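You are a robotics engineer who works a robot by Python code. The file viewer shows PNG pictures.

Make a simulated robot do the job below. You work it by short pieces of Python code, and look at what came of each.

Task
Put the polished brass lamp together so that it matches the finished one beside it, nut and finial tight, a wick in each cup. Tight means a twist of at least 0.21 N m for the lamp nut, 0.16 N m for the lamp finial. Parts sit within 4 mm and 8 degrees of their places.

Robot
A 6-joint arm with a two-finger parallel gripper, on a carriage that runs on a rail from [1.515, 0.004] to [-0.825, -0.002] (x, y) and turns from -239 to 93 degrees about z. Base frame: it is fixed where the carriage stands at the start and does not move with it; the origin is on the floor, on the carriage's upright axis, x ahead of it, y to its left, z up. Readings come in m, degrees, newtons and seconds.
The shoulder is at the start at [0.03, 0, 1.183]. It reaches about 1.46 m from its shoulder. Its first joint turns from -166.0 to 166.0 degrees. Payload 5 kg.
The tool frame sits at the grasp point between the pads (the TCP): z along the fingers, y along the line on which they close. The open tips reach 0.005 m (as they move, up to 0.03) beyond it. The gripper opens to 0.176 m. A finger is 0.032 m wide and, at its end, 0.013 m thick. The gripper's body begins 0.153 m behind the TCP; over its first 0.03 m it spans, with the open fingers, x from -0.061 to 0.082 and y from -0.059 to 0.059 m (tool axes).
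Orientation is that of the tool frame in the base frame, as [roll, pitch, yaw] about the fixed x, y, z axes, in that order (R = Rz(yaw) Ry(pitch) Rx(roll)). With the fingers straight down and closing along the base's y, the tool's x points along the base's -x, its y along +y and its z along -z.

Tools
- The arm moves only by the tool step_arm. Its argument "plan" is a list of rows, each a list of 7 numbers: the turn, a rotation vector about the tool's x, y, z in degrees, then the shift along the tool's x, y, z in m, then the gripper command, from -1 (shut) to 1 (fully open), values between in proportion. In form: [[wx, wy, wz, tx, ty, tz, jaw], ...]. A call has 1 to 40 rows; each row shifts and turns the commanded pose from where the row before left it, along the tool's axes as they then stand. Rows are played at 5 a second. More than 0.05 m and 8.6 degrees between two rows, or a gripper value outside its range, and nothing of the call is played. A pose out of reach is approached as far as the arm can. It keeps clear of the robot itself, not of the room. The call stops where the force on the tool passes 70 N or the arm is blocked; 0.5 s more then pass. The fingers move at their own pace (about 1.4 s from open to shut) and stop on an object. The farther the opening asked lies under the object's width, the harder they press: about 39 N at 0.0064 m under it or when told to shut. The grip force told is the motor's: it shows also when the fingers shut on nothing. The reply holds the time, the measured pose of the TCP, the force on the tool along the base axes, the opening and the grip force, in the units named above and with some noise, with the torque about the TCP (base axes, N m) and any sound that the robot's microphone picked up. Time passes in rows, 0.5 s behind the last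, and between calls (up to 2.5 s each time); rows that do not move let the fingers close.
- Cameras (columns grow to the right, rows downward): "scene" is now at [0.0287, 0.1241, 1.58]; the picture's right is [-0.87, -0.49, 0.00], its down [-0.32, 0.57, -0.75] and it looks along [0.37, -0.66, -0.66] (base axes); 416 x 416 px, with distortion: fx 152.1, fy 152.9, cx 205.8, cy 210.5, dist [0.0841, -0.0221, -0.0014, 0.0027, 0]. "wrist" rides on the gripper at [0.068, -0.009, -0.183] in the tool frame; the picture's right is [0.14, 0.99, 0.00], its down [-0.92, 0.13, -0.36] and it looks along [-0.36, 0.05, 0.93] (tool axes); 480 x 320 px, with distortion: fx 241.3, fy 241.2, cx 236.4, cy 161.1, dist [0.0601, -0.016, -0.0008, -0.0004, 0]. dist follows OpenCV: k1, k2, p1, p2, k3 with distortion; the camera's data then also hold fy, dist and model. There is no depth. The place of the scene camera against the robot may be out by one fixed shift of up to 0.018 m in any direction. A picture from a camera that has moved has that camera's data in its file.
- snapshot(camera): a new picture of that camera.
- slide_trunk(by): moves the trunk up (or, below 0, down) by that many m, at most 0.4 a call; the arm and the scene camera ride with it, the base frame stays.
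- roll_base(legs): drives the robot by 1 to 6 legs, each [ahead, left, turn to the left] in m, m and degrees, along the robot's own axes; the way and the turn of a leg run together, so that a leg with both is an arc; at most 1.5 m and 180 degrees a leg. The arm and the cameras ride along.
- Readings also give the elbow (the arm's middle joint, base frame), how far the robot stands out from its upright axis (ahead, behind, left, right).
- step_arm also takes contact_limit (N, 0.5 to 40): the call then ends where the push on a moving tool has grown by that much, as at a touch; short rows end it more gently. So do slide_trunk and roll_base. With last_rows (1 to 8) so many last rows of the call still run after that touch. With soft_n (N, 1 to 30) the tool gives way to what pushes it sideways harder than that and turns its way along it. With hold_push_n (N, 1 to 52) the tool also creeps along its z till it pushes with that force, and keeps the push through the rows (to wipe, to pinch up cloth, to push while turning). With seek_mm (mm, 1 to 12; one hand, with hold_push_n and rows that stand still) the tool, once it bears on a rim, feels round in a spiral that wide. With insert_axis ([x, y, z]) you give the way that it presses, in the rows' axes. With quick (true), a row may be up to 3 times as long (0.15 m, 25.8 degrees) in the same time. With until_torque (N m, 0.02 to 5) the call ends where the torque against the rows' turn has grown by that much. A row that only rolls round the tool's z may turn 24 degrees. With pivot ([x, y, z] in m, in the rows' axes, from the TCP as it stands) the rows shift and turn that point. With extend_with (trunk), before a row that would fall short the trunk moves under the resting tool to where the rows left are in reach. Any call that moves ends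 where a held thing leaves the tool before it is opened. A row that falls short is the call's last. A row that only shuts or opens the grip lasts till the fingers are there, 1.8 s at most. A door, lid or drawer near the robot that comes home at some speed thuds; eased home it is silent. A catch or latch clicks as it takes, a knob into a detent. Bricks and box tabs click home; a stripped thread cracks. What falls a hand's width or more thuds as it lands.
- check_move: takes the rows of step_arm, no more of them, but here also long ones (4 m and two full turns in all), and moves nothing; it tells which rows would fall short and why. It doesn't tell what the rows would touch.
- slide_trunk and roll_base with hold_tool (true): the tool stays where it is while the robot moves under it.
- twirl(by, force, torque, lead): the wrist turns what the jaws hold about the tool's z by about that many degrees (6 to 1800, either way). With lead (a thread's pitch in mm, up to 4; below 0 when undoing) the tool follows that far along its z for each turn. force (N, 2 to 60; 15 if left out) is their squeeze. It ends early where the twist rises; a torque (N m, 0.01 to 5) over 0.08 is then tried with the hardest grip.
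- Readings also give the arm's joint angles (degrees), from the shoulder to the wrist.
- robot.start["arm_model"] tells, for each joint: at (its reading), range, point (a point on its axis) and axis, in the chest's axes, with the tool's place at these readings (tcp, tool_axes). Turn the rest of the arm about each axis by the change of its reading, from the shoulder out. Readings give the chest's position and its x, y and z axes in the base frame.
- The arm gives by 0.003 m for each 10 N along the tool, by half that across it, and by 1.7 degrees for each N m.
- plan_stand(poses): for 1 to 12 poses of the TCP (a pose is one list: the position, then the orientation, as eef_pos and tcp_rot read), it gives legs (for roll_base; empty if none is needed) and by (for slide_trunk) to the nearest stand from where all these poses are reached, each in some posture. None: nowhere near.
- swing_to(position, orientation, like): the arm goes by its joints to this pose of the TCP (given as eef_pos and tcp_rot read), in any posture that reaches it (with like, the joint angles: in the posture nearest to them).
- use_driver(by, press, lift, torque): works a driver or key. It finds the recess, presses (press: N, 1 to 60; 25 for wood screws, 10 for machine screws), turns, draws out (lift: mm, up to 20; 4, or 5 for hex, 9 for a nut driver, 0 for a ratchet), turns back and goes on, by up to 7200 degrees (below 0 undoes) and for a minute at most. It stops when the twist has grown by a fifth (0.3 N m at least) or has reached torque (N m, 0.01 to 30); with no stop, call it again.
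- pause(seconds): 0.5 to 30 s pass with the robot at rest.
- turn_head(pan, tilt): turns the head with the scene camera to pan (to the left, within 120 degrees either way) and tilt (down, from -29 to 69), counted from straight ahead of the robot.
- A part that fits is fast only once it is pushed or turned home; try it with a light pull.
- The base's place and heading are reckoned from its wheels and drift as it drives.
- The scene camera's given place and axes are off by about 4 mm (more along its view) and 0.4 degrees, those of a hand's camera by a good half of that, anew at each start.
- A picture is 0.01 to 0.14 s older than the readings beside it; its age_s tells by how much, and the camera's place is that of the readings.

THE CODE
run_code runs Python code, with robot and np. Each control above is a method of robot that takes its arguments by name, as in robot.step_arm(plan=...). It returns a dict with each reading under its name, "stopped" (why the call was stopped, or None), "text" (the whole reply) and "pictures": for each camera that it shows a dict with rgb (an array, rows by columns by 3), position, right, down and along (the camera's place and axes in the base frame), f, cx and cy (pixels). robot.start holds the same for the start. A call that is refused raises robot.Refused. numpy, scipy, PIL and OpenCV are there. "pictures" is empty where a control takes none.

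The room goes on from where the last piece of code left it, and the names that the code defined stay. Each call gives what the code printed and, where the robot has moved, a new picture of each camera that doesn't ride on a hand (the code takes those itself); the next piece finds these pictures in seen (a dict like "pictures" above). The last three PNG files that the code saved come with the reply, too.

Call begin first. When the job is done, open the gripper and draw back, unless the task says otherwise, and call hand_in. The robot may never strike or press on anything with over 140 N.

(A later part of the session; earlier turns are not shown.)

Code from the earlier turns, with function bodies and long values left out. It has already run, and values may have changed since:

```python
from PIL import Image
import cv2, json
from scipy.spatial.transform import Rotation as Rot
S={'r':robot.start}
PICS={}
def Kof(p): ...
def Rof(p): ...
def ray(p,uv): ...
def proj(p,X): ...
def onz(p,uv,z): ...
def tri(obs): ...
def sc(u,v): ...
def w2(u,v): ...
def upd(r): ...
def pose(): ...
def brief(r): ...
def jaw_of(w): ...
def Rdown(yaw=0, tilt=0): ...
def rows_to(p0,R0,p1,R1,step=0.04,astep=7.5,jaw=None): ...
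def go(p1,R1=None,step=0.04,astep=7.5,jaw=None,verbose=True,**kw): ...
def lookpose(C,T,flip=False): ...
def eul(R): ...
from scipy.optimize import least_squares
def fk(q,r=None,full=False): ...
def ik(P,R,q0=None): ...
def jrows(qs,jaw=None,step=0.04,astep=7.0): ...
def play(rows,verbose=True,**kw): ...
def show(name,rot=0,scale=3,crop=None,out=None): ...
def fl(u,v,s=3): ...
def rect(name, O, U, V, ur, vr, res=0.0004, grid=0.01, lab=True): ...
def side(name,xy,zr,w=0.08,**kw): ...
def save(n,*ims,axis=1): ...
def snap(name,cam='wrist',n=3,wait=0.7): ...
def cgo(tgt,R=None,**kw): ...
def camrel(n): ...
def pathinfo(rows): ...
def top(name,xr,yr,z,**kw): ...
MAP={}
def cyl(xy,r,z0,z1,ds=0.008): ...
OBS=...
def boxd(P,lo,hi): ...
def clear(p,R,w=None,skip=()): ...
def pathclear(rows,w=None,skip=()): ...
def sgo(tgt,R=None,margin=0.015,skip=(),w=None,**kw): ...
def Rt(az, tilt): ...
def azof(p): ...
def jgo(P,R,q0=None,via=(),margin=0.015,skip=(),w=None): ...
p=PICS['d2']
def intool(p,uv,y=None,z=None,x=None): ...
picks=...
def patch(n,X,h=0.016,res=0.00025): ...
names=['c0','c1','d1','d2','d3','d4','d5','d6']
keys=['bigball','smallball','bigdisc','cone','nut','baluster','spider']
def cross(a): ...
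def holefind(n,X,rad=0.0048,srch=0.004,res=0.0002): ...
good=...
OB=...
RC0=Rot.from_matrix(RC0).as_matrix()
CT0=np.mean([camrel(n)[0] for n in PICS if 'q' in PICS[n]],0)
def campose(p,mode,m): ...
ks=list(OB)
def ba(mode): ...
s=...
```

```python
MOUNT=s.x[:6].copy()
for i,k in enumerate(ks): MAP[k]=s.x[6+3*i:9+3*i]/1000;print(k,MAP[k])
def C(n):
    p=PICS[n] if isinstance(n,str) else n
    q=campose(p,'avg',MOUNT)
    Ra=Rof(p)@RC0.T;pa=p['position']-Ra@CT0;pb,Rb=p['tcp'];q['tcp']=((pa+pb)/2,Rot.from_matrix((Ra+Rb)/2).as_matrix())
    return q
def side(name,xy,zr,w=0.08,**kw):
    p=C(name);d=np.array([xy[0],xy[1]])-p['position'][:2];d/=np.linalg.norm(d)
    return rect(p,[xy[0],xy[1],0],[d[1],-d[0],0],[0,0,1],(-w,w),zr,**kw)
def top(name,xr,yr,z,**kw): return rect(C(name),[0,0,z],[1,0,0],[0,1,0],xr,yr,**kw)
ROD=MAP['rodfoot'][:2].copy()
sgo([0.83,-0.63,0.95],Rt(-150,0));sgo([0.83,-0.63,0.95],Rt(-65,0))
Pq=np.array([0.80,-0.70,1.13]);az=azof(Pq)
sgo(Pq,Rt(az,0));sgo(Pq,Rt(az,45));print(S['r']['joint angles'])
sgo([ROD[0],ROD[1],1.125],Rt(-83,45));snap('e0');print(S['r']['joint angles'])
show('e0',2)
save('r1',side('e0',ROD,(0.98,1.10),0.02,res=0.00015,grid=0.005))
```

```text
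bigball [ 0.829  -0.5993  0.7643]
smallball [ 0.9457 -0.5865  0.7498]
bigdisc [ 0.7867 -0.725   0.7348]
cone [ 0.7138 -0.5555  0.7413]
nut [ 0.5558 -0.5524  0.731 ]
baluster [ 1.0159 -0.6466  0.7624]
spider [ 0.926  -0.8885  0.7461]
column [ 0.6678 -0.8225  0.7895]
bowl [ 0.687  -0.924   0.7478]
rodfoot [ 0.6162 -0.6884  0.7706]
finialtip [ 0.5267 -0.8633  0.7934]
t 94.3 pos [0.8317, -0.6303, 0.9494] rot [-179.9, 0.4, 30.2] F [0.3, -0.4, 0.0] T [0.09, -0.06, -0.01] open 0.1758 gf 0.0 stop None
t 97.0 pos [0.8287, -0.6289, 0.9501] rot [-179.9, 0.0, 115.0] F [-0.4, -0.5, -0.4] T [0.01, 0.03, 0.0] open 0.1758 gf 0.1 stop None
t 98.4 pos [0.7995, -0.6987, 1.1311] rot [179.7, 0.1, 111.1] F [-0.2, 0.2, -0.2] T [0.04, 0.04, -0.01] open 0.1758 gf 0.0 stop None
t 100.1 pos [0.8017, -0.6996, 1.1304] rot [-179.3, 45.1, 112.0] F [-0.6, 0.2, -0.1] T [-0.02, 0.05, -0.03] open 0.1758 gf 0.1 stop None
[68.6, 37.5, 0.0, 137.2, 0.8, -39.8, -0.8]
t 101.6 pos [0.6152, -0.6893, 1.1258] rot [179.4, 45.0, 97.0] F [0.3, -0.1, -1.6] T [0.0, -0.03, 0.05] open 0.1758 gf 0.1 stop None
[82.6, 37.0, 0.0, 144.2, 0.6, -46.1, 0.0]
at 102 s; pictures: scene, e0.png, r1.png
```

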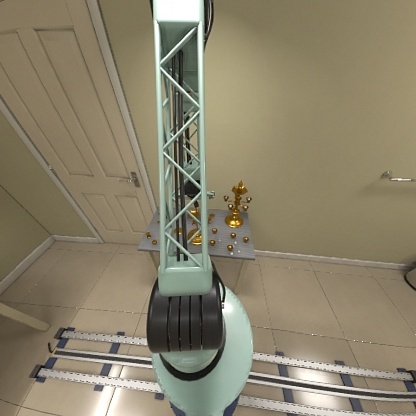

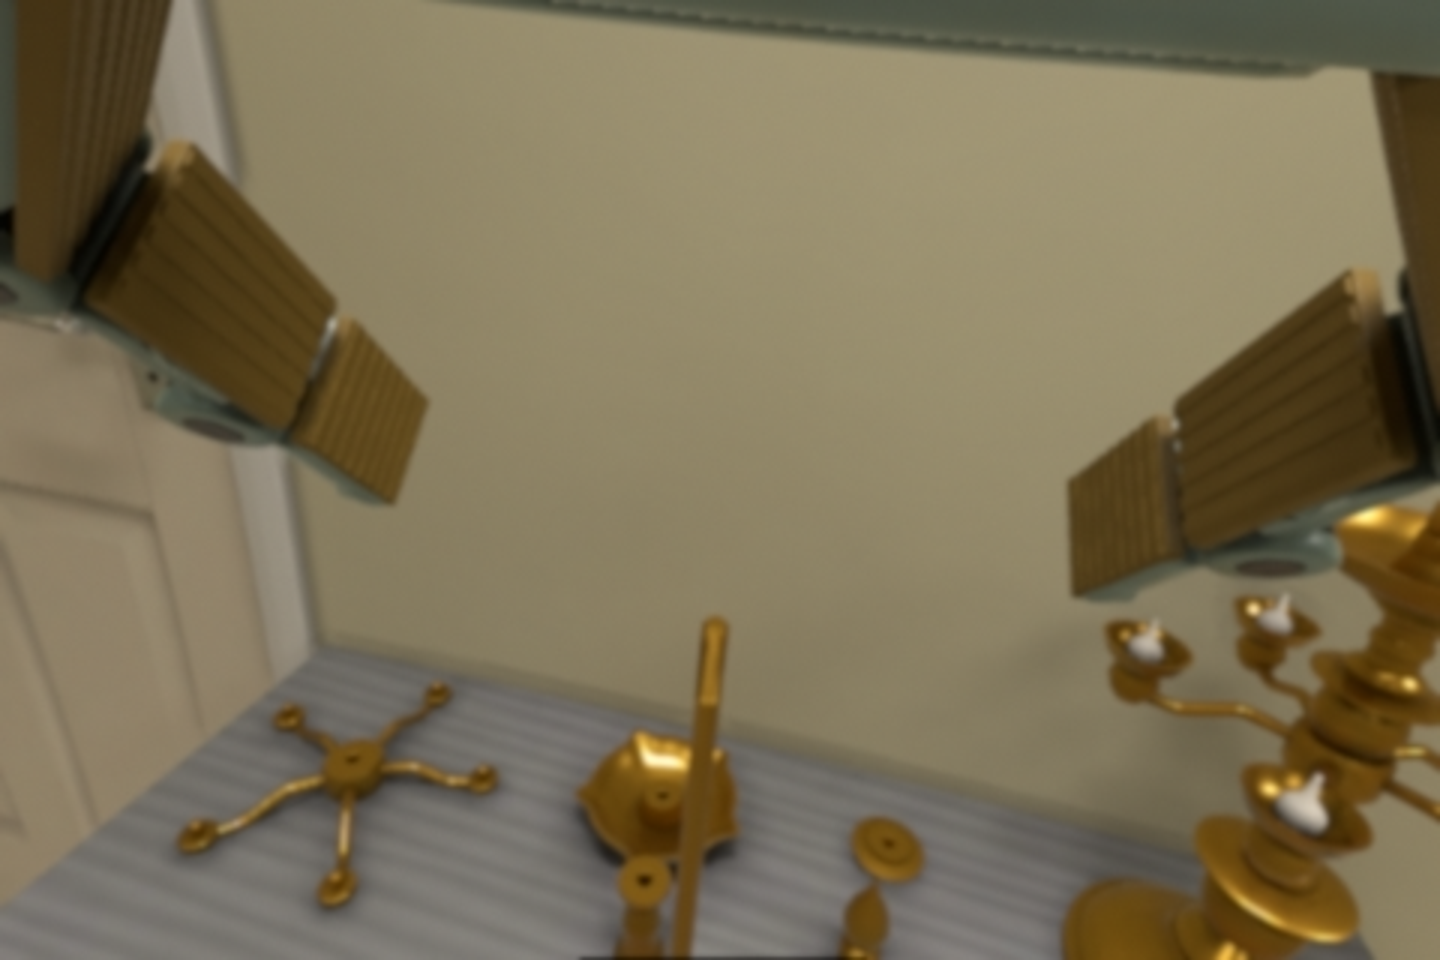

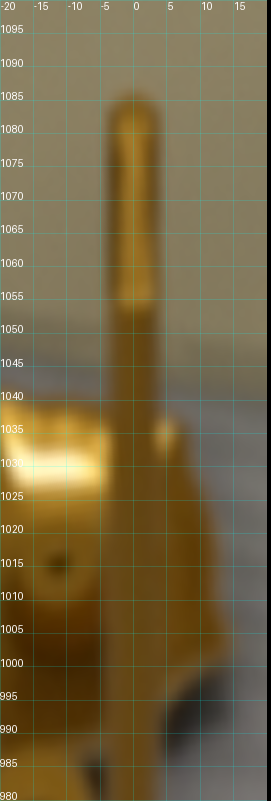

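```python
def rodlat(q,z0=1.06,z1=1.078):
    d=ROD-q['position'][:2];d/=np.linalg.norm(d);res=0.0001
    a=rect(q,[ROD[0],ROD[1],0],[d[1],-d[0],0],[0,0,1],(-0.012,0.012),(1.058,1.10),res=res,grid=0).astype(float)
    m=np.clip((np.median(a[:60,:,2])-a[...,2])/np.median(a[:60,:,2]),0,1)
    m=np.clip((m-0.15)/0.5,0,1)
    us=np.arange(m.shape[1])*res-0.012;zs=1.10-np.arange(m.shape[0])*res
    pr=m[(zs>z0)&(zs<z1)].mean(0);u=(pr*us).sum()/pr.sum()
    col=m[:,abs(us-u)<0.0015].mean(1)
    return u*1000,(1.058+col.sum()*res)*1000
p0,R0=C('e0')['tcp'];R0=Rt(-83,45);pc=p0.copy();LOG=[]
for d in [(1,0,0),(1,0,0),(1,0,0),(-1,0,0),(-1,0,0),(-1,0,0),(0,1,0),(0,1,0),(0,-1,0),(0,-1,0),(0,0,-1),(0,0,-1),(0,0,-10),(0,0,-10),(10,0,0),(-10,0,0),(0,0,22)]:
    d=np.array(d)/1000;pc=pc+d
    upd(robot.step_arm(plan=[[0,0,0]+list(R0.T@d)+[1]]));p=snap('t',n=1)
    qc=dict(p);qc['tcp']=(pc,R0)
    o=[rodlat(campose(qc,'tcp',MOUNT)),rodlat(campose(p,'tcp',MOUNT)),rodlat(campose(p,'cam',MOUNT))]
    pa=p['position']-Rof(p)@RC0.T@CT0
    print(d*1000,'read-cmd',np.round((p['tcp'][0]-pc)*1000,1),'cam-cmd',np.round((pa-pc)*1000,1),S['r']['tcp_rot'],np.round(o,1).tolist())
```

```text
[1. 0. 0.] read-cmd [ 0.3 -1.1 -1.7] cam-cmd [-0.6 -0.2 -1.6] [179.9, 45.0, 97.1] [[0.0, 1085.8], [-0.1, 1084.9], [0.7, 1084.4]]
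[1. 0. 0.] read-cmd [ 0.7  0.4 -0.4] cam-cmd [-0.8  0.4 -2.3] [179.9, 45.0, 97.1] [[0.0, 1085.6], [-0.8, 1085.1], [0.8, 1083.1]]
[1. 0. 0.] read-cmd [-0.3  0.4 -0.4] cam-cmd [-1.8  0.4 -2.3] [179.9, 45.0, 97.1] [[-0.9, 1085.6], [-0.8, 1085.0], [0.8, 1083.0]]
[-1.  0.  0.] read-cmd [ 0.7  0.4 -0.4] cam-cmd [-0.8  0.4 -2.3] [179.9, 45.0, 97.1] [[0.0, 1085.3], [-0.8, 1084.7], [0.8, 1082.8]]
[-1.  0.  0.] read-cmd [-0.8  0.1 -2.9] cam-cmd [-0.   1.2 -1.5] [179.9, 45.0, 97.1] [[-0.7, 1085.9], [0.0, 1083.0], [-0.9, 1083.8]]
[-1.  0.  0.] read-cmd [ 0.2  0.1 -1.5] cam-cmd [-1.2 -1.2 -1.9] [179.9, 45.0, 97.1] [[-0.7, 1085.6], [-1.0, 1084.1], [0.7, 1084.5]]
[0. 1. 0.] read-cmd [-0.5 -0.2 -0.7] cam-cmd [-0.1  0.9 -2.1] [179.9, 45.0, 97.1] [[-0.9, 1085.7], [-0.4, 1085.1], [-0.8, 1083.0]]
[0. 1. 0.] read-cmd [ 0.7 -0.3 -1.9] cam-cmd [-0.3  0.5 -2.9] [179.9, 45.0, 97.1] [[0.1, 1086.4], [-0.6, 1084.9], [0.4, 1083.2]]
[ 0. -1.  0.] read-cmd [ 1.5 -0.3 -1.8] cam-cmd [ 0.9 -0.4 -2.5] [179.9, 45.0, 97.1] [[0.2, 1085.9], [-1.3, 1084.5], [-0.7, 1083.8]]
[ 0. -1.  0.] read-cmd [ 0.9 -0.1 -2.7] cam-cmd [ 1.2  0.1 -3.8] [180.0, 45.0, 97.1] [[0.2, 1085.9], [-0.6, 1083.4], [-1.0, 1082.2]]
[ 0.  0. -1.] read-cmd [ 0.1  0.4 -1.4] cam-cmd [-0.9 -0.6 -0.5] [180.0, 45.0, 97.1] [[-0.8, 1084.9], [-0.9, 1083.3], [0.3, 1084.7]]
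[ 0.  0. -1.] read-cmd [-0.9  0.3 -1.4] cam-cmd [-0.5  1.4 -2.8] [180.0, 45.0, 97.1] [[-0.7, 1085.7], [0.1, 1084.1], [-0.4, 1082.1]]
[  0.   0. -10.] read-cmd [ 0.4  0.4 -3.1] cam-cmd [-0.6  0.9 -2.1] [180.0, 45.0, 97.1] [[-0.7, 1084.5], [-1.1, 1081.5], [-0.2, 1082.0]]
[  0.   0. -10.] read-cmd [ 0.5 -0.8 -3. ] cam-cmd [-0.5 -0.4 -1.8] [180.0, 45.0, 97.1] [[-0.1, 1081.7], [-0.5, 1079.9], [0.5, 1080.7]]
[10.  0.  0.] read-cmd [-1.1  1.3 -2.4] cam-cmd [-1.1  1.  -2.4] [180.0, 45.0, 97.1] [[-0.4, 1083.5], [0.6, 1080.6], [0.5, 1080.9]]
[-10.   0.   0.] read-cmd [ 1.1  1.3 -2.6] cam-cmd [-0.   0.4 -2.9] [180.0, 45.0, 97.1] [[0.5, 1081.7], [-0.8, 1078.8], [0.5, 1078.9]]
[ 0.  0. 22.] read-cmd [ 0.4 -1.1 -3.5] cam-cmd [ 0.7 -1.3 -2.1] [180.0, 45.0, 97.1] [[-0.2, 1085.7], [-0.4, 1083.0], [-0.7, 1084.5]]
at 124 s; pictures: scene
```

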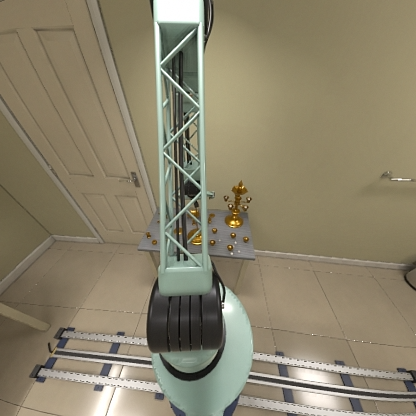

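```python
class F: pass
F.p=pc+np.array([0,0.00015,-0.002]);F.R=R0.copy();F.P=0.3**2;F.PR=0.1**2;F.last=None
def rawpose(r=None):
    r=r or S['r']; return np.array(r['eef_pos']),Rot.from_euler('xyz',r['tcp_rot'],degrees=True).as_matrix()
def pose(): return F.p.copy(),F.R.copy()
def freset():
    F.p,F.R=rawpose();F.P=1.2**2;F.PR=0.3**2;F.last=None
def step(rows,**kw):
    r=upd(robot.step_arm(plan=rows,**kw))
    if r['stopped'] or any(k in kw for k in('soft_n','hold_push_n','seek_mm')): freset();return r
    for w in rows:
        F.p=F.p+F.R@np.array(w[3:6]);F.R=F.R@Rot.from_rotvec(w[:3],degrees=True).as_matrix()
        L=np.linalg.norm(w[3:6])*1000;A=np.linalg.norm(w[:3])
        F.P+=0.003*L+0.01*A+(0.01 if L>0 else 0);F.PR+=0.0001*L+0.001*A
    pr,Rr=rawpose(r)
    if np.linalg.norm(pr-F.p)>0.008 or Rot.from_matrix(Rr.T@F.R).magnitude()>np.radians(2):
        print('!! off the commanded pose',(pr-F.p)*1000,Rot.from_matrix(Rr.T@F.R).as_rotvec(degrees=True));freset()
    return r
def fupdate(p):
    Ra=Rof(p)@RC0.T;pa=p['position']-Ra@CT0;pb,Rb=rawpose()
    if F.last is not None and np.linalg.norm(pb-F.last)<0.00025: return
    F.last=pb;K=F.P/(F.P+0.65**2);F.p=F.p+K*((pa+pb)/2-F.p);F.P*=1-K
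    Rm=Rot.from_matrix((Ra+Rb)/2).as_matrix();K=F.PR/(F.PR+0.08**2)
    F.R=Rot.from_rotvec(K*Rot.from_matrix(Rm@F.R.T).as_rotvec()).as_matrix()@F.R;F.PR*=1-K
def snap(name,n=2,wait=0.8,filt=True):
    if wait: upd(robot.pause(seconds=wait))
    acc=[]
    for i in range(n):
        p=robot.snapshot(camera='wrist')['pictures']['wrist'];acc.append(p['rgb'].astype(float))
    p['rgb']=np.clip(np.mean(acc,0)+.5,0,255).astype(np.uint8);p['tcp']=rawpose();p['q']=S['r']['joint angles'];p['open']=S['r']['opening']
    if filt: fupdate(p);p['filt']=pose()
    PICS[name]=p;return p
def C(n):
    p=PICS[n] if isinstance(n,str) else n
    if 'filt' in p:
        q=dict(p);q['tcp']=p['filt'];return campose(q,'tcp',MOUNT)
    q=campose(p,'avg',MOUNT)
    Ra=Rof(p)@RC0.T;pa=p['position']-Ra@CT0;pb,Rb=p['tcp'];q['tcp']=((pa+pb)/2,Rot.from_matrix((Ra+Rb)/2).as_matrix())
    return q
def brief(r):
    print('t',r.get('time_s'),'est',np.round(F.p,4),'pos',r.get('eef_pos'),'rot',r.get('tcp_rot'),'F',r.get('mean force',r.get('contact_force')),'open',r.get('opening'),'gf',r.get('grip_force'),'stop',r.get('stopped'),*[l for l in r['text'].split('\n') if 'sound' in l or 'hear' in l])
def play(rows,verbose=True,**kw):
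    while rows:
        r=step(rows[:40],**kw); rows=rows[40:]
        if r['stopped']: break
    if verbose: brief(r)
    return r
def go(p1,R1=None,step=0.03,astep=7.0,jaw=None,verbose=True,**kw):
    p0,R0=pose()
    if R1 is None: R1=R0
    if jaw is not None: S['jaw']=jaw
    return play(rows_to(p0,R0,np.array(p1,float),R1,step,astep),verbose,**kw)
def grip(w,verbose=True,n=2):
    S['jaw']=jaw_of(w);r=step([[0,0,0,0,0,0,S['jaw']]]*n)
    if verbose: brief(r)
    return r
def fine(P,R=None,n=3,name='t'):
    R=pose()[1] if R is None else R
    for i in range(n):
        off=np.array([0,0,0.002*(n-1-i)])
        go(np.array(P)+off,R,step=0.01,verbose=False);snap(name,n=1 if i<n-1 else 2,wait=0.6)
    print('fine err',np.round((F.p-P)*1000,2),'sd',round(F.P**.5,2))
sgo([ROD[0],ROD[1],1.20],Rt(-83,50))
ims=[]
for w in [0.12,0.09,0.06,0.04,0.02,0.0]:
    grip(w);nm='g%d'%(w*1000);snap(nm);ims.append(PICS[nm]['rgb'][::-1,::-1][60:220,110:390])
a=np.concatenate([np.concatenate(ims[i:i+2],1) for i in(0,2,4)],0)
Image.fromarray(a).resize((a.shape[1]*2,a.shape[0]*2),Image.BICUBIC).save('r1.png')
grip(0.09)
```

```text
t 125.6 est [ 0.6162 -0.6884  1.2   ] pos [0.6173, -0.6871, 1.2011] rot [179.5, 49.8, 96.7] F [0.3, 1.2, -0.1] open 0.1763 gf 0.0 stop None
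t 126.8 est [ 0.6162 -0.6884  1.2   ] pos [0.6173, -0.6873, 1.2007] rot [179.5, 49.8, 96.7] F [0.04, 0.13, 0.08] open 0.1198 gf 0.0 stop None
t 128.6 est [ 0.6166 -0.6883  1.2001] pos [0.6173, -0.6873, 1.2006] rot [179.5, 49.8, 96.7] F [0.0, 0.05, -0.18] open 0.0897 gf 0.1 stop None
t 130.4 est [ 0.6166 -0.6883  1.2001] pos [0.6174, -0.6873, 1.2006] rot [179.5, 49.8, 96.7] F [0.05, -0.22, 0.14] open 0.0595 gf 0.1 stop None
t 132.2 est [ 0.6166 -0.6883  1.2001] pos [0.6173, -0.6873, 1.2006] rot [179.5, 49.8, 96.7] F [0.14, -0.01, 0.1] open 0.0398 gf 0.0 stop None
t 134.0 est [ 0.6166 -0.6883  1.2001] pos [0.6174, -0.6873, 1.2006] rot [179.5, 49.8, 96.7] F [0.1, -0.09, -0.09] open 0.02 gf 0.1 stop None
t 135.8 est [ 0.6166 -0.6883  1.2001] pos [0.6173, -0.6874, 1.2006] rot [179.5, 49.8, 96.7] F [-0.17, 0.04, -0.05] open 0.0001 gf 29.4 stop None
t 138.0 est [ 0.6166 -0.6883  1.2001] pos [0.6173, -0.6873, 1.2006] rot [179.5, 49.8, 96.7] F [0.02, 0.08, 0.11] open 0.0908 gf 0.1 stop None
at 138 s; pictures: scene, r1.png
```

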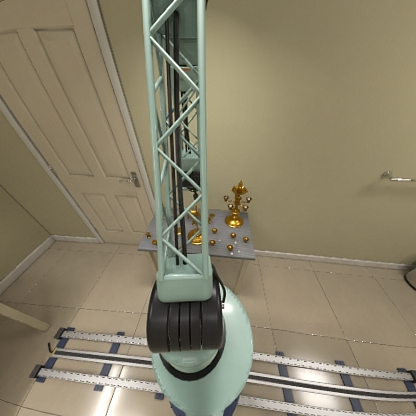

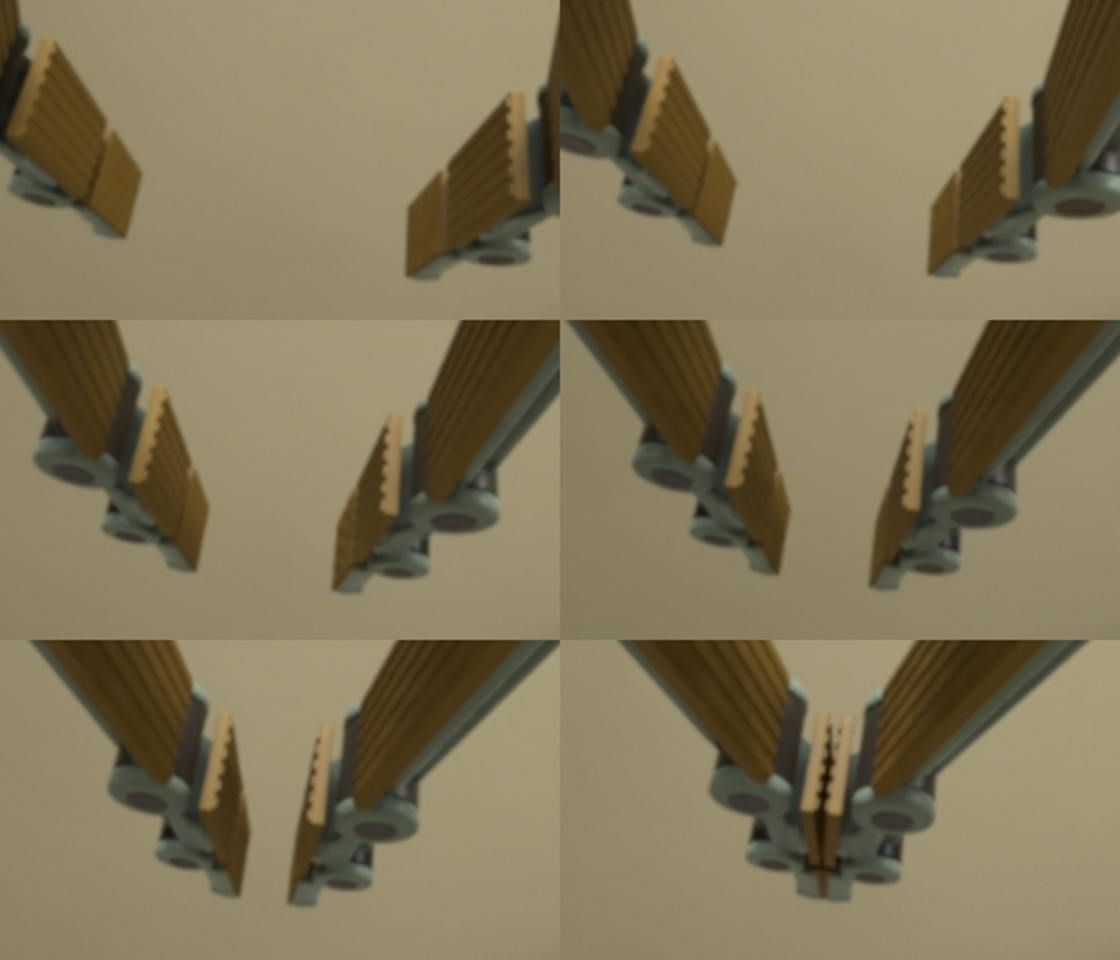

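```python
def g(u,v,i):
    u-=560*(i%2);v-=320*(i//2);return (479-(110+(u+.5)/2-.5),319-(60+(v+.5)/2-.5))
for i,(w,L,L2,Rr,R2) in enumerate([(0.12,(124,238),(142,174),(406,276),(408,207)),(0.09,(722,245),(737,183),(928,273),(933,206)),(0.06,(196,571),(209,509),(332,590),(338,526)),(0.04,(779,573),(790,510),(869,586),(876,522)),(0.02,(241,896),(250,832),(288,903),None),(0.0,(823,897),None,None,None)]):
    q=C('g%d'%(w*1000))
    print(w,'xplane',[np.round(intool(q,g(*a,i),x=0.016)*1000,1) for a in(L,Rr) if a],'yplane',[np.round(intool(q,g(*a,i),y=s_*w/2)*1000,1) for a,s_ in((L,1),(L2,1),(Rr,-1),(R2,-1)) if a and w>0.03])
q=C('d2');print([np.round(intool(q,fl(*a),y=s_*.088)*1000,1) for a,s_ in(((395,503),1),((428,402),1),((1074,597),-1),((1068,483),-1))])
kw=dict(res=0.00025,grid=0.005,lab=False)
def sd(n,k,w,z1=0.80): return side(n,MAP[k][:2],(0.705,z1),w,res=0.00025,grid=0.01)
save('r1',sd('c4','cone',0.04),sd('c3','bigball',0.035),sd('c4','bigdisc',0.05),sd('c3','smallball',0.03),sd('c3','baluster',0.03))
save('r2',sd('c2','spider',0.11),sd('c4','column',0.03),sd('c5','nut',0.02),sd('a3','finialtip',0.025))
MAP['cup3']=np.array([0.3508,-0.5852,0.748]);MAP['wick5']=np.array([0.3368,-0.5455,0.748])
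save('r3',sd('a3','smalldisc',0.04),sd('c6','cup3',0.035),sd('c6','wick5',0.02),sd('c4','bowl',0.08))
```

```text
0.12 xplane [array([16. , 60.5, 20.5]), array([ 16. , -60.5,  20.5])] yplane [array([16.3, 60. , 19.2]), array([-14.9,  60. ,  21.2]), array([ 16.5, -60. ,  18.6]), array([-14.3, -60. ,  18.7])]
0.09 xplane [array([16. , 44.5, 24.1]), array([ 16. , -45.5,  24.4])] yplane [array([15.6, 45. , 25.8]), array([-15.2,  45. ,  27.7]), array([ 16.7, -45. ,  21.7]), array([-12.9, -45. ,  19.2])]
0.06 xplane [array([16. , 29.8, 26.8]), array([ 16. , -30.5,  27.9])] yplane [array([15.8, 30. , 27.7]), array([-15.1,  30. ,  29.7]), array([ 17.2, -30. ,  23. ]), array([-11.6, -30. ,  21.3])]
0.04 xplane [array([16. , 19.4, 24.9]), array([ 16. , -20.3,  26.4])] yplane [array([14.8, 20. , 29.7]), array([-15.6,  20. ,  28.8]), array([ 17.3, -20. ,  21. ]), array([-11.3, -20. ,  19.3])]
0.02 xplane [array([16. ,  9.6, 25. ]), array([ 16. , -11.1,  26.2])] yplane []
0.0 xplane [array([16. , -0.1, 21.5])] yplane []
[array([15.6, 88. ,  2.2]), array([-14.6,  88. ,   2.2]), array([ 17.1, -88. ,   0.2]), array([-13.8, -88. ,   1. ])]
at 138 s; pictures: r1.png, r2.png, r3.png
```

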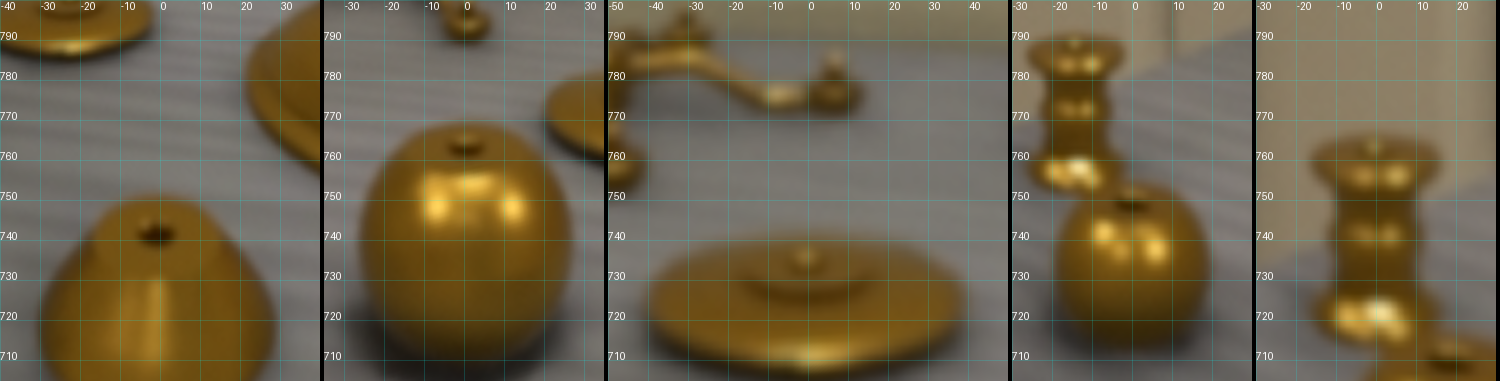

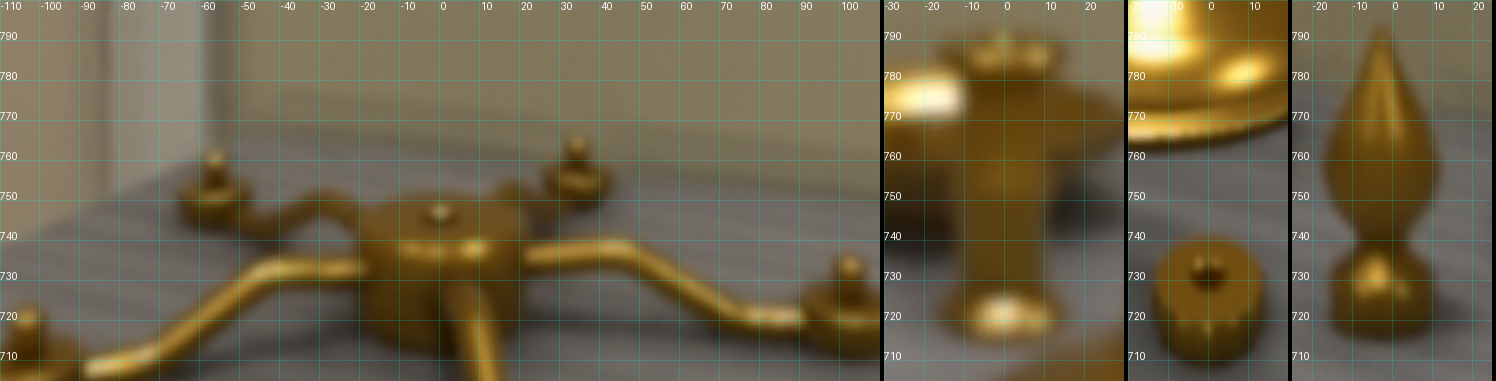

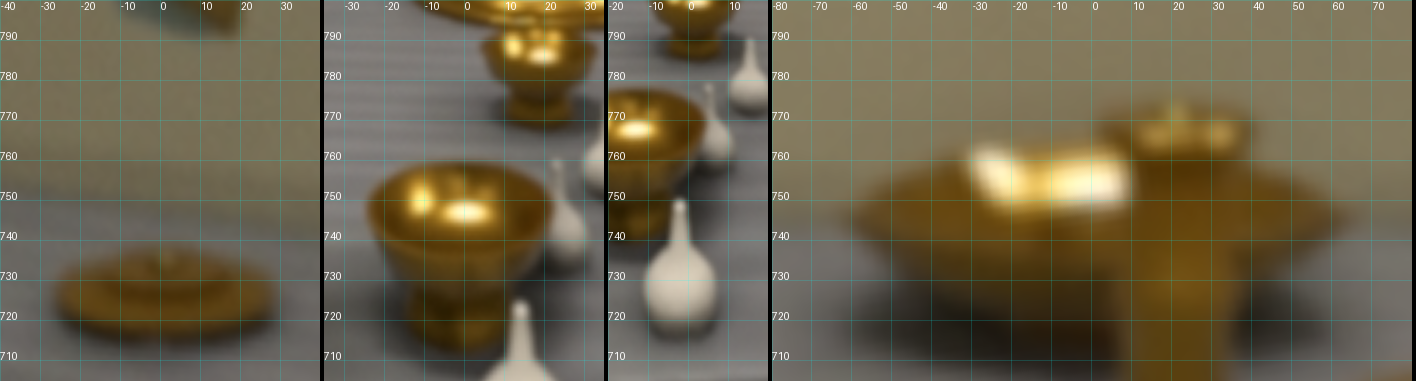

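```python
TZ=0.7205
OBS['rod']=cyl(ROD,0.005,0.76,1.085)
grip(0.12,verbose=False)
def rodmeas(n,z0,z1):
    q=C(n);d=ROD-q['position'][:2];d/=np.linalg.norm(d);res=0.0001;U=np.array([d[1],-d[0],0])
    a=rect(q,[ROD[0],ROD[1],0],U,[0,0,1],(-0.012,0.012),(z0,z1),res=res,grid=0).astype(float)
    s_=a[...,2]/(a[...,0]+1);pr=np.median(s_,0);us=np.arange(len(pr))*res-0.012
    lo=pr[80:160].min();L=pr[:30].mean();Rr=pr[-30:].mean()
    i=np.where(pr[:120]>(lo+L)/2)[0].max();j=120+np.where(pr[120:]>(lo+Rr)/2)[0].min()
    return U[:2],(us[i]+us[j])/2,us[j]-us[i]
RM=[]
for i,az in enumerate([-83,-35,-125]):
    sgo([ROD[0],ROD[1],1.14],Rt(az,45),verbose=False)
    fine([ROD[0],ROD[1],1.10],Rt(az,45),n=4,name='e%d'%(i+1));print(S['r']['joint angles'])
    RM.append(rodmeas('e%d'%(i+1),1.06,1.078));print(RM[-1])
A=np.array([m[0] for m in RM]);b=np.array([m[1] for m in RM]);d=np.linalg.lstsq(A,b,rcond=None)[0];print(d*1000,(A@d-b)*1000,ROD+d)
save('r1',*[side('e%d'%i,ROD,(1.02,1.10),0.02,res=0.00012,grid=0.005) for i in(1,2,3)])
```

```text
fine err [-0.14  0.16  0.04] sd 0.33
[82.3, 40.2, 0.0, 144.5, 1.2, -49.7, -0.3]
(array([-0.9855, -0.1696]), np.float64(0.0002500000000000011), np.float64(0.0071))
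fine err [-0.08  0.13 -0.1 ] sd 0.33
[100.7, 41.6, 0.0, 131.8, -71.7, -42.6, 8.7]
(array([-0.5339, -0.8455]), np.float64(-0.0006499999999999995), np.float64(0.0069))
fine err [0.07 0.11 0.16] sd 0.34
[65.8, 41.1, 0.0, 134.0, 63.8, -42.7, -6.0]
(array([-0.8459,  0.5333]), np.float64(0.00045000000000000075), np.float64(0.0069))
[-0.2066  0.7604] [-0.1754  0.1173  0.1303] [ 0.616  -0.6876]
at 161 s; pictures: scene, r1.png
```

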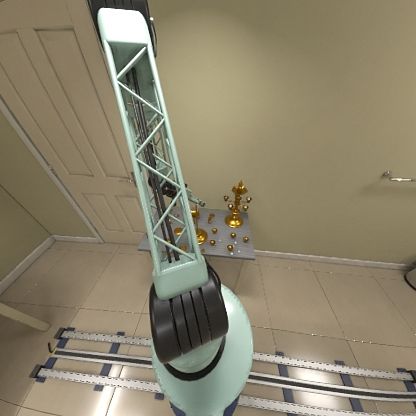

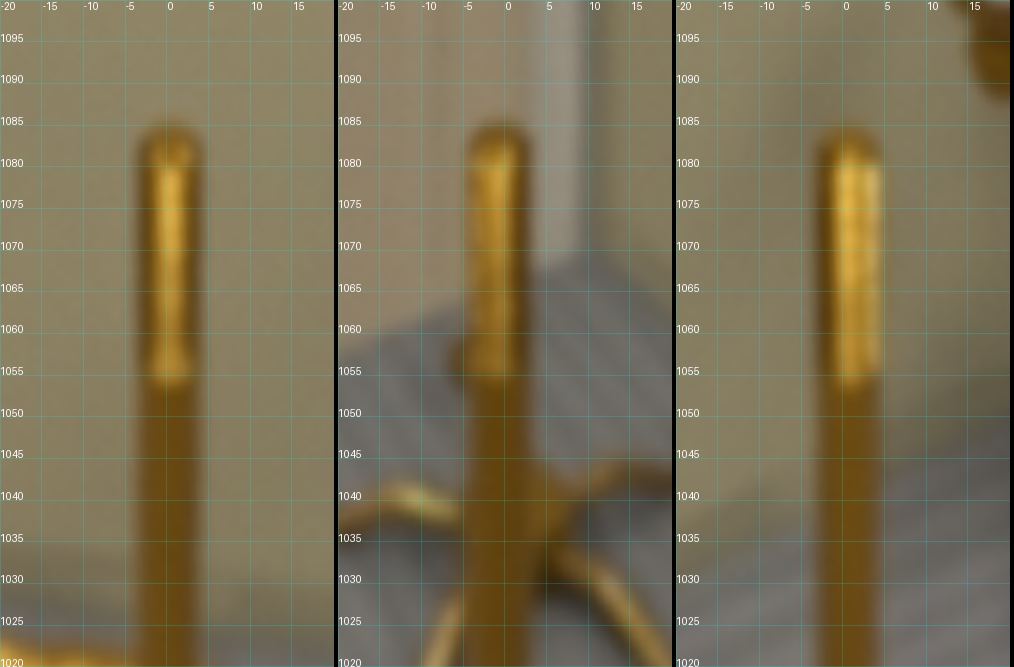

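```python
ROD=ROD+d;RODZ=1.084
def dirv(az): return np.array([np.cos(np.radians(az)),np.sin(np.radians(az)),0])
sgo([ROD[0],ROD[1],1.14],Rt(-125,45),verbose=False);sgo([ROD[0],ROD[1],1.14],Rt(-83,45),verbose=False)
sgo([0.77,-0.68,1.14],Rt(-71,45),verbose=False);grip(0.085,verbose=False)
sgo([0.77,-0.66,0.90],verbose=False)
az=-71;Rg=Rt(az,45);Pg=np.r_[MAP['cone'][:2],TZ+0.0318]-0.009*dirv(az)
sgo(Pg+[0,0,0.06],Rg,step=0.02)
fine(Pg+[0,0,0.035],Rg,name='k0');print(S['r']['joint angles'])
show('k0',2)
def tp(n,X,h=0.04,res=0.00015,grid=0.005): return rect(C(n),X,[1,0,0],[0,1,0],(-h,h),(-h,h),res=res,grid=grid)
save('r1',tp('k0',MAP['cone']),tp('k0',np.r_[MAP['cone'][:2],TZ+0.001]))
```

```text
t 171.0 est [ 0.7108 -0.547   0.8123] pos [0.7102, -0.5461, 0.8119] rot [-179.7, 45.1, 109.4] F [0.6, 0.8, 0.0] open 0.0853 gf 0.0 stop None
fine err [-0.3   0.1   0.36] sd 0.38
[71.9, 82.1, 0.0, 143.5, -0.3, -90.3, -0.3]
at 175 s; pictures: scene, k0.png, r1.png
```

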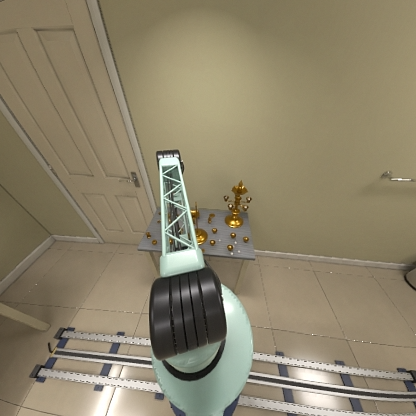

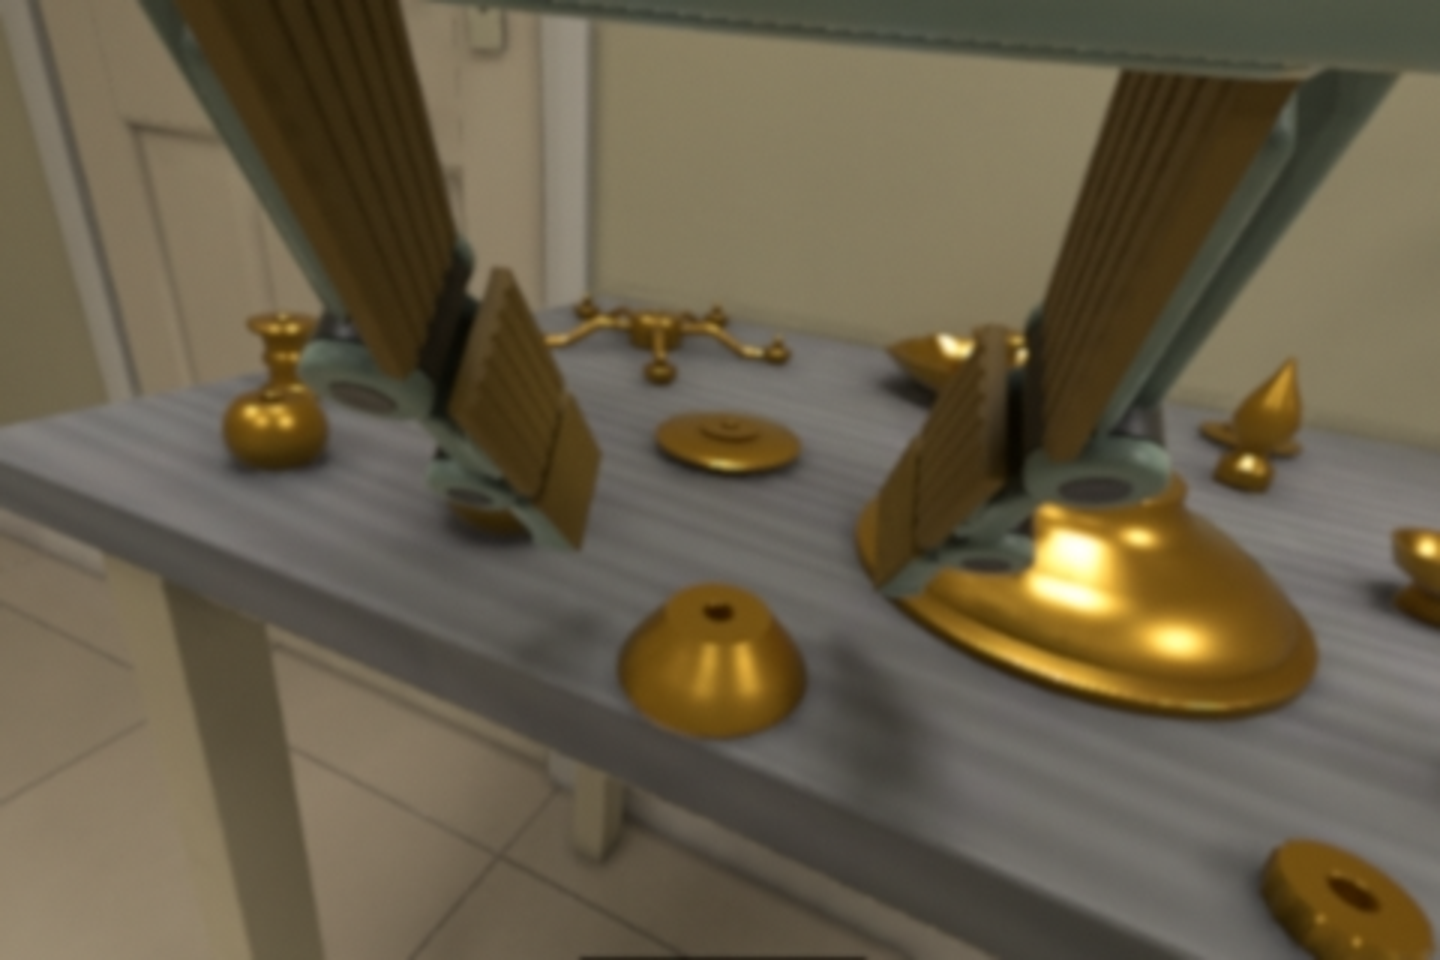

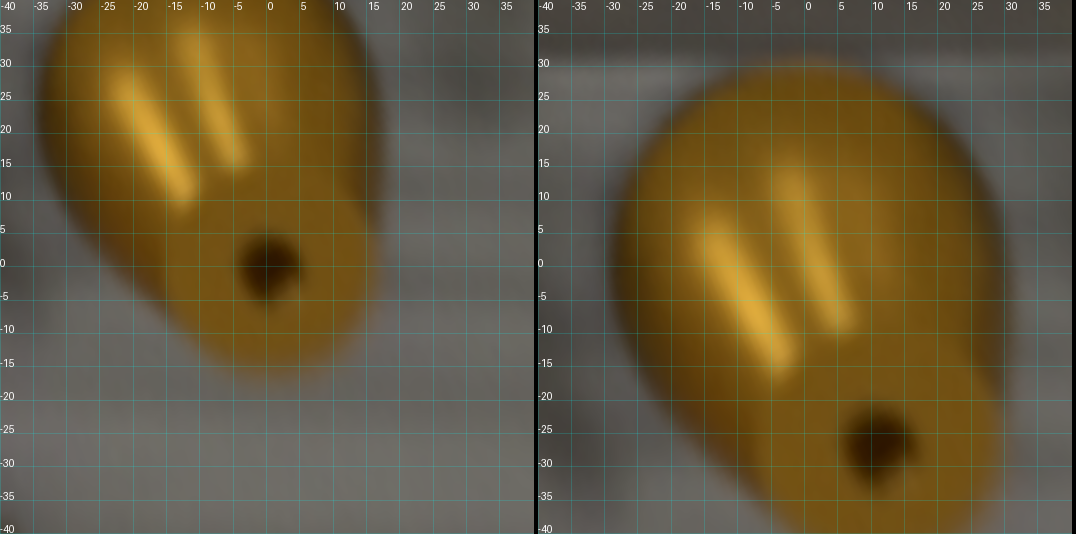

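```python
grip(0.070,verbose=False)
go(Pg+[0,0,0.008],Rg,step=0.006,contact_limit=3)
snap('t',n=1)
pb=F.p.copy();Rb=F.R.copy()
for i in range(14):
    r=step(rows_to(*pose(),F.p+[0,0,-0.001],Rg)+[[0,0,0,0,0,0,S['jaw']]]*3)
    print(np.round(F.p,4),r['eef_pos'],r.get('mean force'),r['wrist_torque'])
    if r['mean force'][2]>1.0: break
print(Pg)
```

```text
t 177.4 est [ 0.7108 -0.547   0.7603] pos [0.7115, -0.5452, 0.7609] rot [-180.0, 44.9, 109.0] F [0.8, 0.0, 0.4] open 0.0704 gf 0.0 stop None
[ 0.7111 -0.5466  0.7594] [0.7116, -0.546, 0.7585] [0.26, 0.17, 0.36] [0.0, 0.03, -0.03]
[ 0.7111 -0.5466  0.7584] [0.7109, -0.5465, 0.7587] [-0.37, -0.07, -0.27] [0.04, 0.01, 0.02]
[ 0.7111 -0.5466  0.7574] [0.7088, -0.5463, 0.7578] [-0.54, -0.18, -0.06] [0.0, -0.01, 0.02]
[ 0.7111 -0.5466  0.7564] [0.7121, -0.546, 0.7577] [0.03, 0.13, -0.37] [0.02, -0.01, 0.02]
[ 0.7111 -0.5466  0.7554] [0.7099, -0.5476, 0.7562] [-0.39, 0.04, 0.33] [-0.05, 0.02, 0.0]
[ 0.7111 -0.5466  0.7544] [0.7108, -0.5475, 0.7546] [0.19, -0.19, -0.34] [0.01, 0.02, -0.03]
[ 0.7111 -0.5466  0.7534] [0.7113, -0.5469, 0.7536] [-0.18, -0.05, -0.26] [0.0, 0.0, -0.01]
[ 0.7111 -0.5466  0.7524] [0.7124, -0.5472, 0.7525] [-0.12, -0.57, -0.4] [0.01, 0.0, 0.02]
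[ 0.7111 -0.5466  0.7514] [0.7103, -0.5465, 0.7521] [0.3, -0.02, 0.54] [0.0, 0.01, -0.04]
[ 0.7111 -0.5466  0.7504] [0.7103, -0.5465, 0.752] [-0.11, 0.22, 2.99] [0.0, -0.06, 0.01]
[ 0.7108 -0.547   0.7523]
at 187 s; pictures: scene
```

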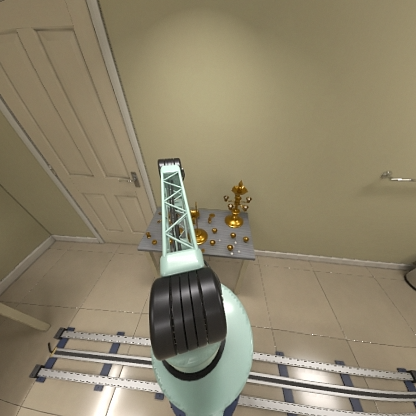

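```python
go([Pg[0],Pg[1],0.7521],Rg);snap('k1',filt=False)
grip(0.055,n=4);snap('k2',filt=False)
go(F.p+[0,0,0.012],step=0.002);snap('k3')
upd(robot.pause(seconds=4));brief(S['r']);snap('k4')
def crop(n,x0=170,x1=320,y0=120,y1=240,s=4):
    a=PICS[n]['rgb'][::-1,::-1][y0:y1,x0:x1];return np.array(Image.fromarray(np.ascontiguousarray(a)).resize((a.shape[1]*s,a.shape[0]*s),Image.BICUBIC))
Image.fromarray(np.concatenate([np.concatenate([crop('k1'),crop('k2')],1),np.concatenate([crop('k3'),crop('k4')],1)],0)).save('r1.png')
```

```text
t 187.7 est [ 0.7108 -0.547   0.7521] pos [0.7122, -0.5489, 0.7507] rot [-179.8, 45.2, 108.8] F [0.0, 0.1, 0.6] open 0.0706 gf 0.1 stop None
t 189.9 est [ 0.7108 -0.547   0.7521] pos [0.7123, -0.5488, 0.7511] rot [179.9, 45.1, 109.0] F [-0.04, 0.01, 0.34] open 0.0592 gf 21.9 stop None
t 192.2 est [ 0.7108 -0.547   0.7641] pos [0.7104, -0.5468, 0.7649] rot [180.0, 45.0, 108.9] F [-0.3, -0.3, -3.5] open 0.0592 gf 21.7 stop None
t 197.0 est [ 0.7108 -0.5473  0.7641] pos [0.7105, -0.547, 0.7646] rot [180.0, 45.1, 108.9] F [-0.05, 0.0, -3.34] open 0.0592 gf 22.4 stop None
at 198 s; pictures: scene, r1.png
```

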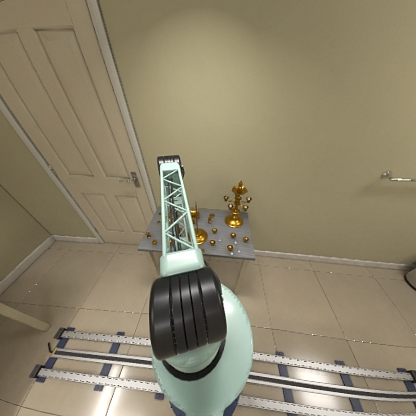

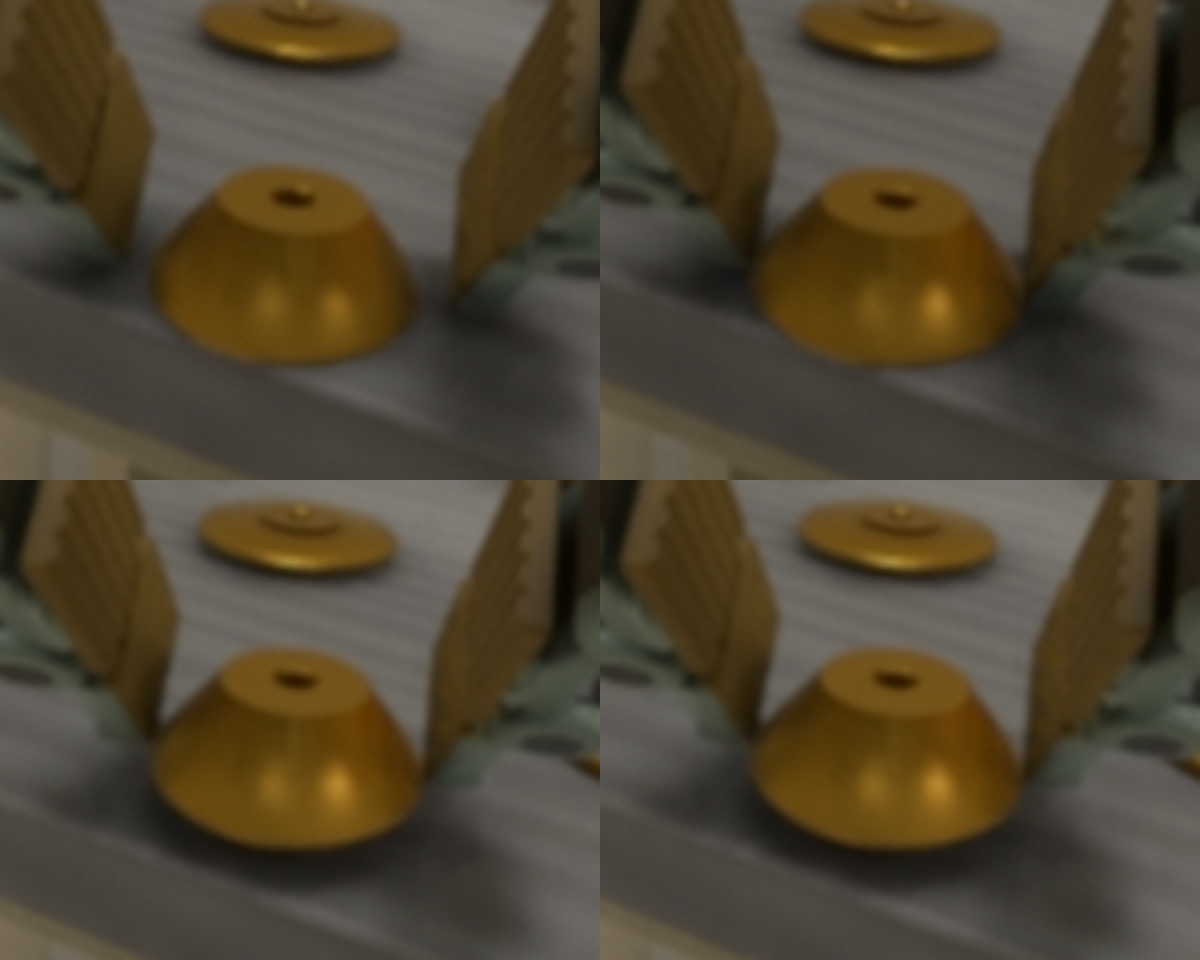

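```python
H={}
def hold(part,bottom_world,h,name=None):
    # bottom centre of the held part, in the tool frame
    p,R=pose() if name is None else C(name)['tcp']
    H.update(part=part,b=R.T@(np.array(bottom_world)-p),up=R.T@np.array([0,0,1.]),h=h)
def inhand(n,rad=0.0048):
    q=C(n);p,R=q['tcp'];X=p+R@(H['b']+H['up']*H['h']);Y=holefind(q,X,rad=rad)
    f=R[:,2].copy();f[2]=0
    if np.linalg.norm(f)<0.1: f=-R[:,0]
    f/=np.linalg.norm(f)
    print(n,'hole off: ahead %.2f, tool y %.2f mm'%((Y-X)@f*1000,(Y-X)@R[:,1]*1000));return X,R.T@(Y-X)
hold('cone',np.r_[MAP['cone'][:2],TZ],0.0208,'k1');print(H)
for n in['k1','k2','k3','k4']: inhand(n)
H['b'][1]=0
sgo(F.p+[0,0,0.05],step=0.008,verbose=False)
sgo([0.755,-0.65,0.86],step=0.012,verbose=False)
sgo([0.745,-0.68,1.135],step=0.015)
Ri=Rt(-82.5,45)
def tcpfor(b,R): return np.array(b)-R@H['b']
sgo(tcpfor([ROD[0],ROD[1],RODZ+0.02],Ri),Ri,step=0.012,astep=2)
fine(tcpfor([ROD[0],ROD[1],RODZ+0.016],Ri),Ri,n=4,name='k5');X,_=inhand('k5')
save('r1',crop('k5',y1=280),side('k5',ROD,(1.04,1.14),0.04,res=0.00016,grid=0.005),tp('k5',X,0.02,0.0001))
```

```text
{'part': 'cone', 'b': array([ 0.0168, -0.0006,  0.027 ]), 'up': array([-0.7094, -0.0017, -0.7048]), 'h': 0.0208}
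k1 hole off: ahead 0.45, tool y 1.32 mm
k2 hole off: ahead -0.44, tool y 0.57 mm
k3 hole off: ahead -0.18, tool y 0.70 mm
k4 hole off: ahead -0.25, tool y 0.51 mm
t 206.6 est [ 0.745 -0.68   1.135] pos [0.7459, -0.6813, 1.1354] rot [179.9, 44.9, 108.9] F [0.1, -0.2, -3.1] open 0.0592 gf 22.1 stop None
t 209.3 est [ 0.6151 -0.6805  1.135 ] pos [0.6155, -0.6808, 1.1347] rot [-179.6, 44.7, 97.6] F [-0.6, -0.5, -4.5] open 0.0592 gf 21.7 stop None
fine err [-0.47  0.16  0.07] sd 0.34
k5 hole off: ahead -0.42, tool y -0.15 mm
at 214 s; pictures: scene, r1.png
```

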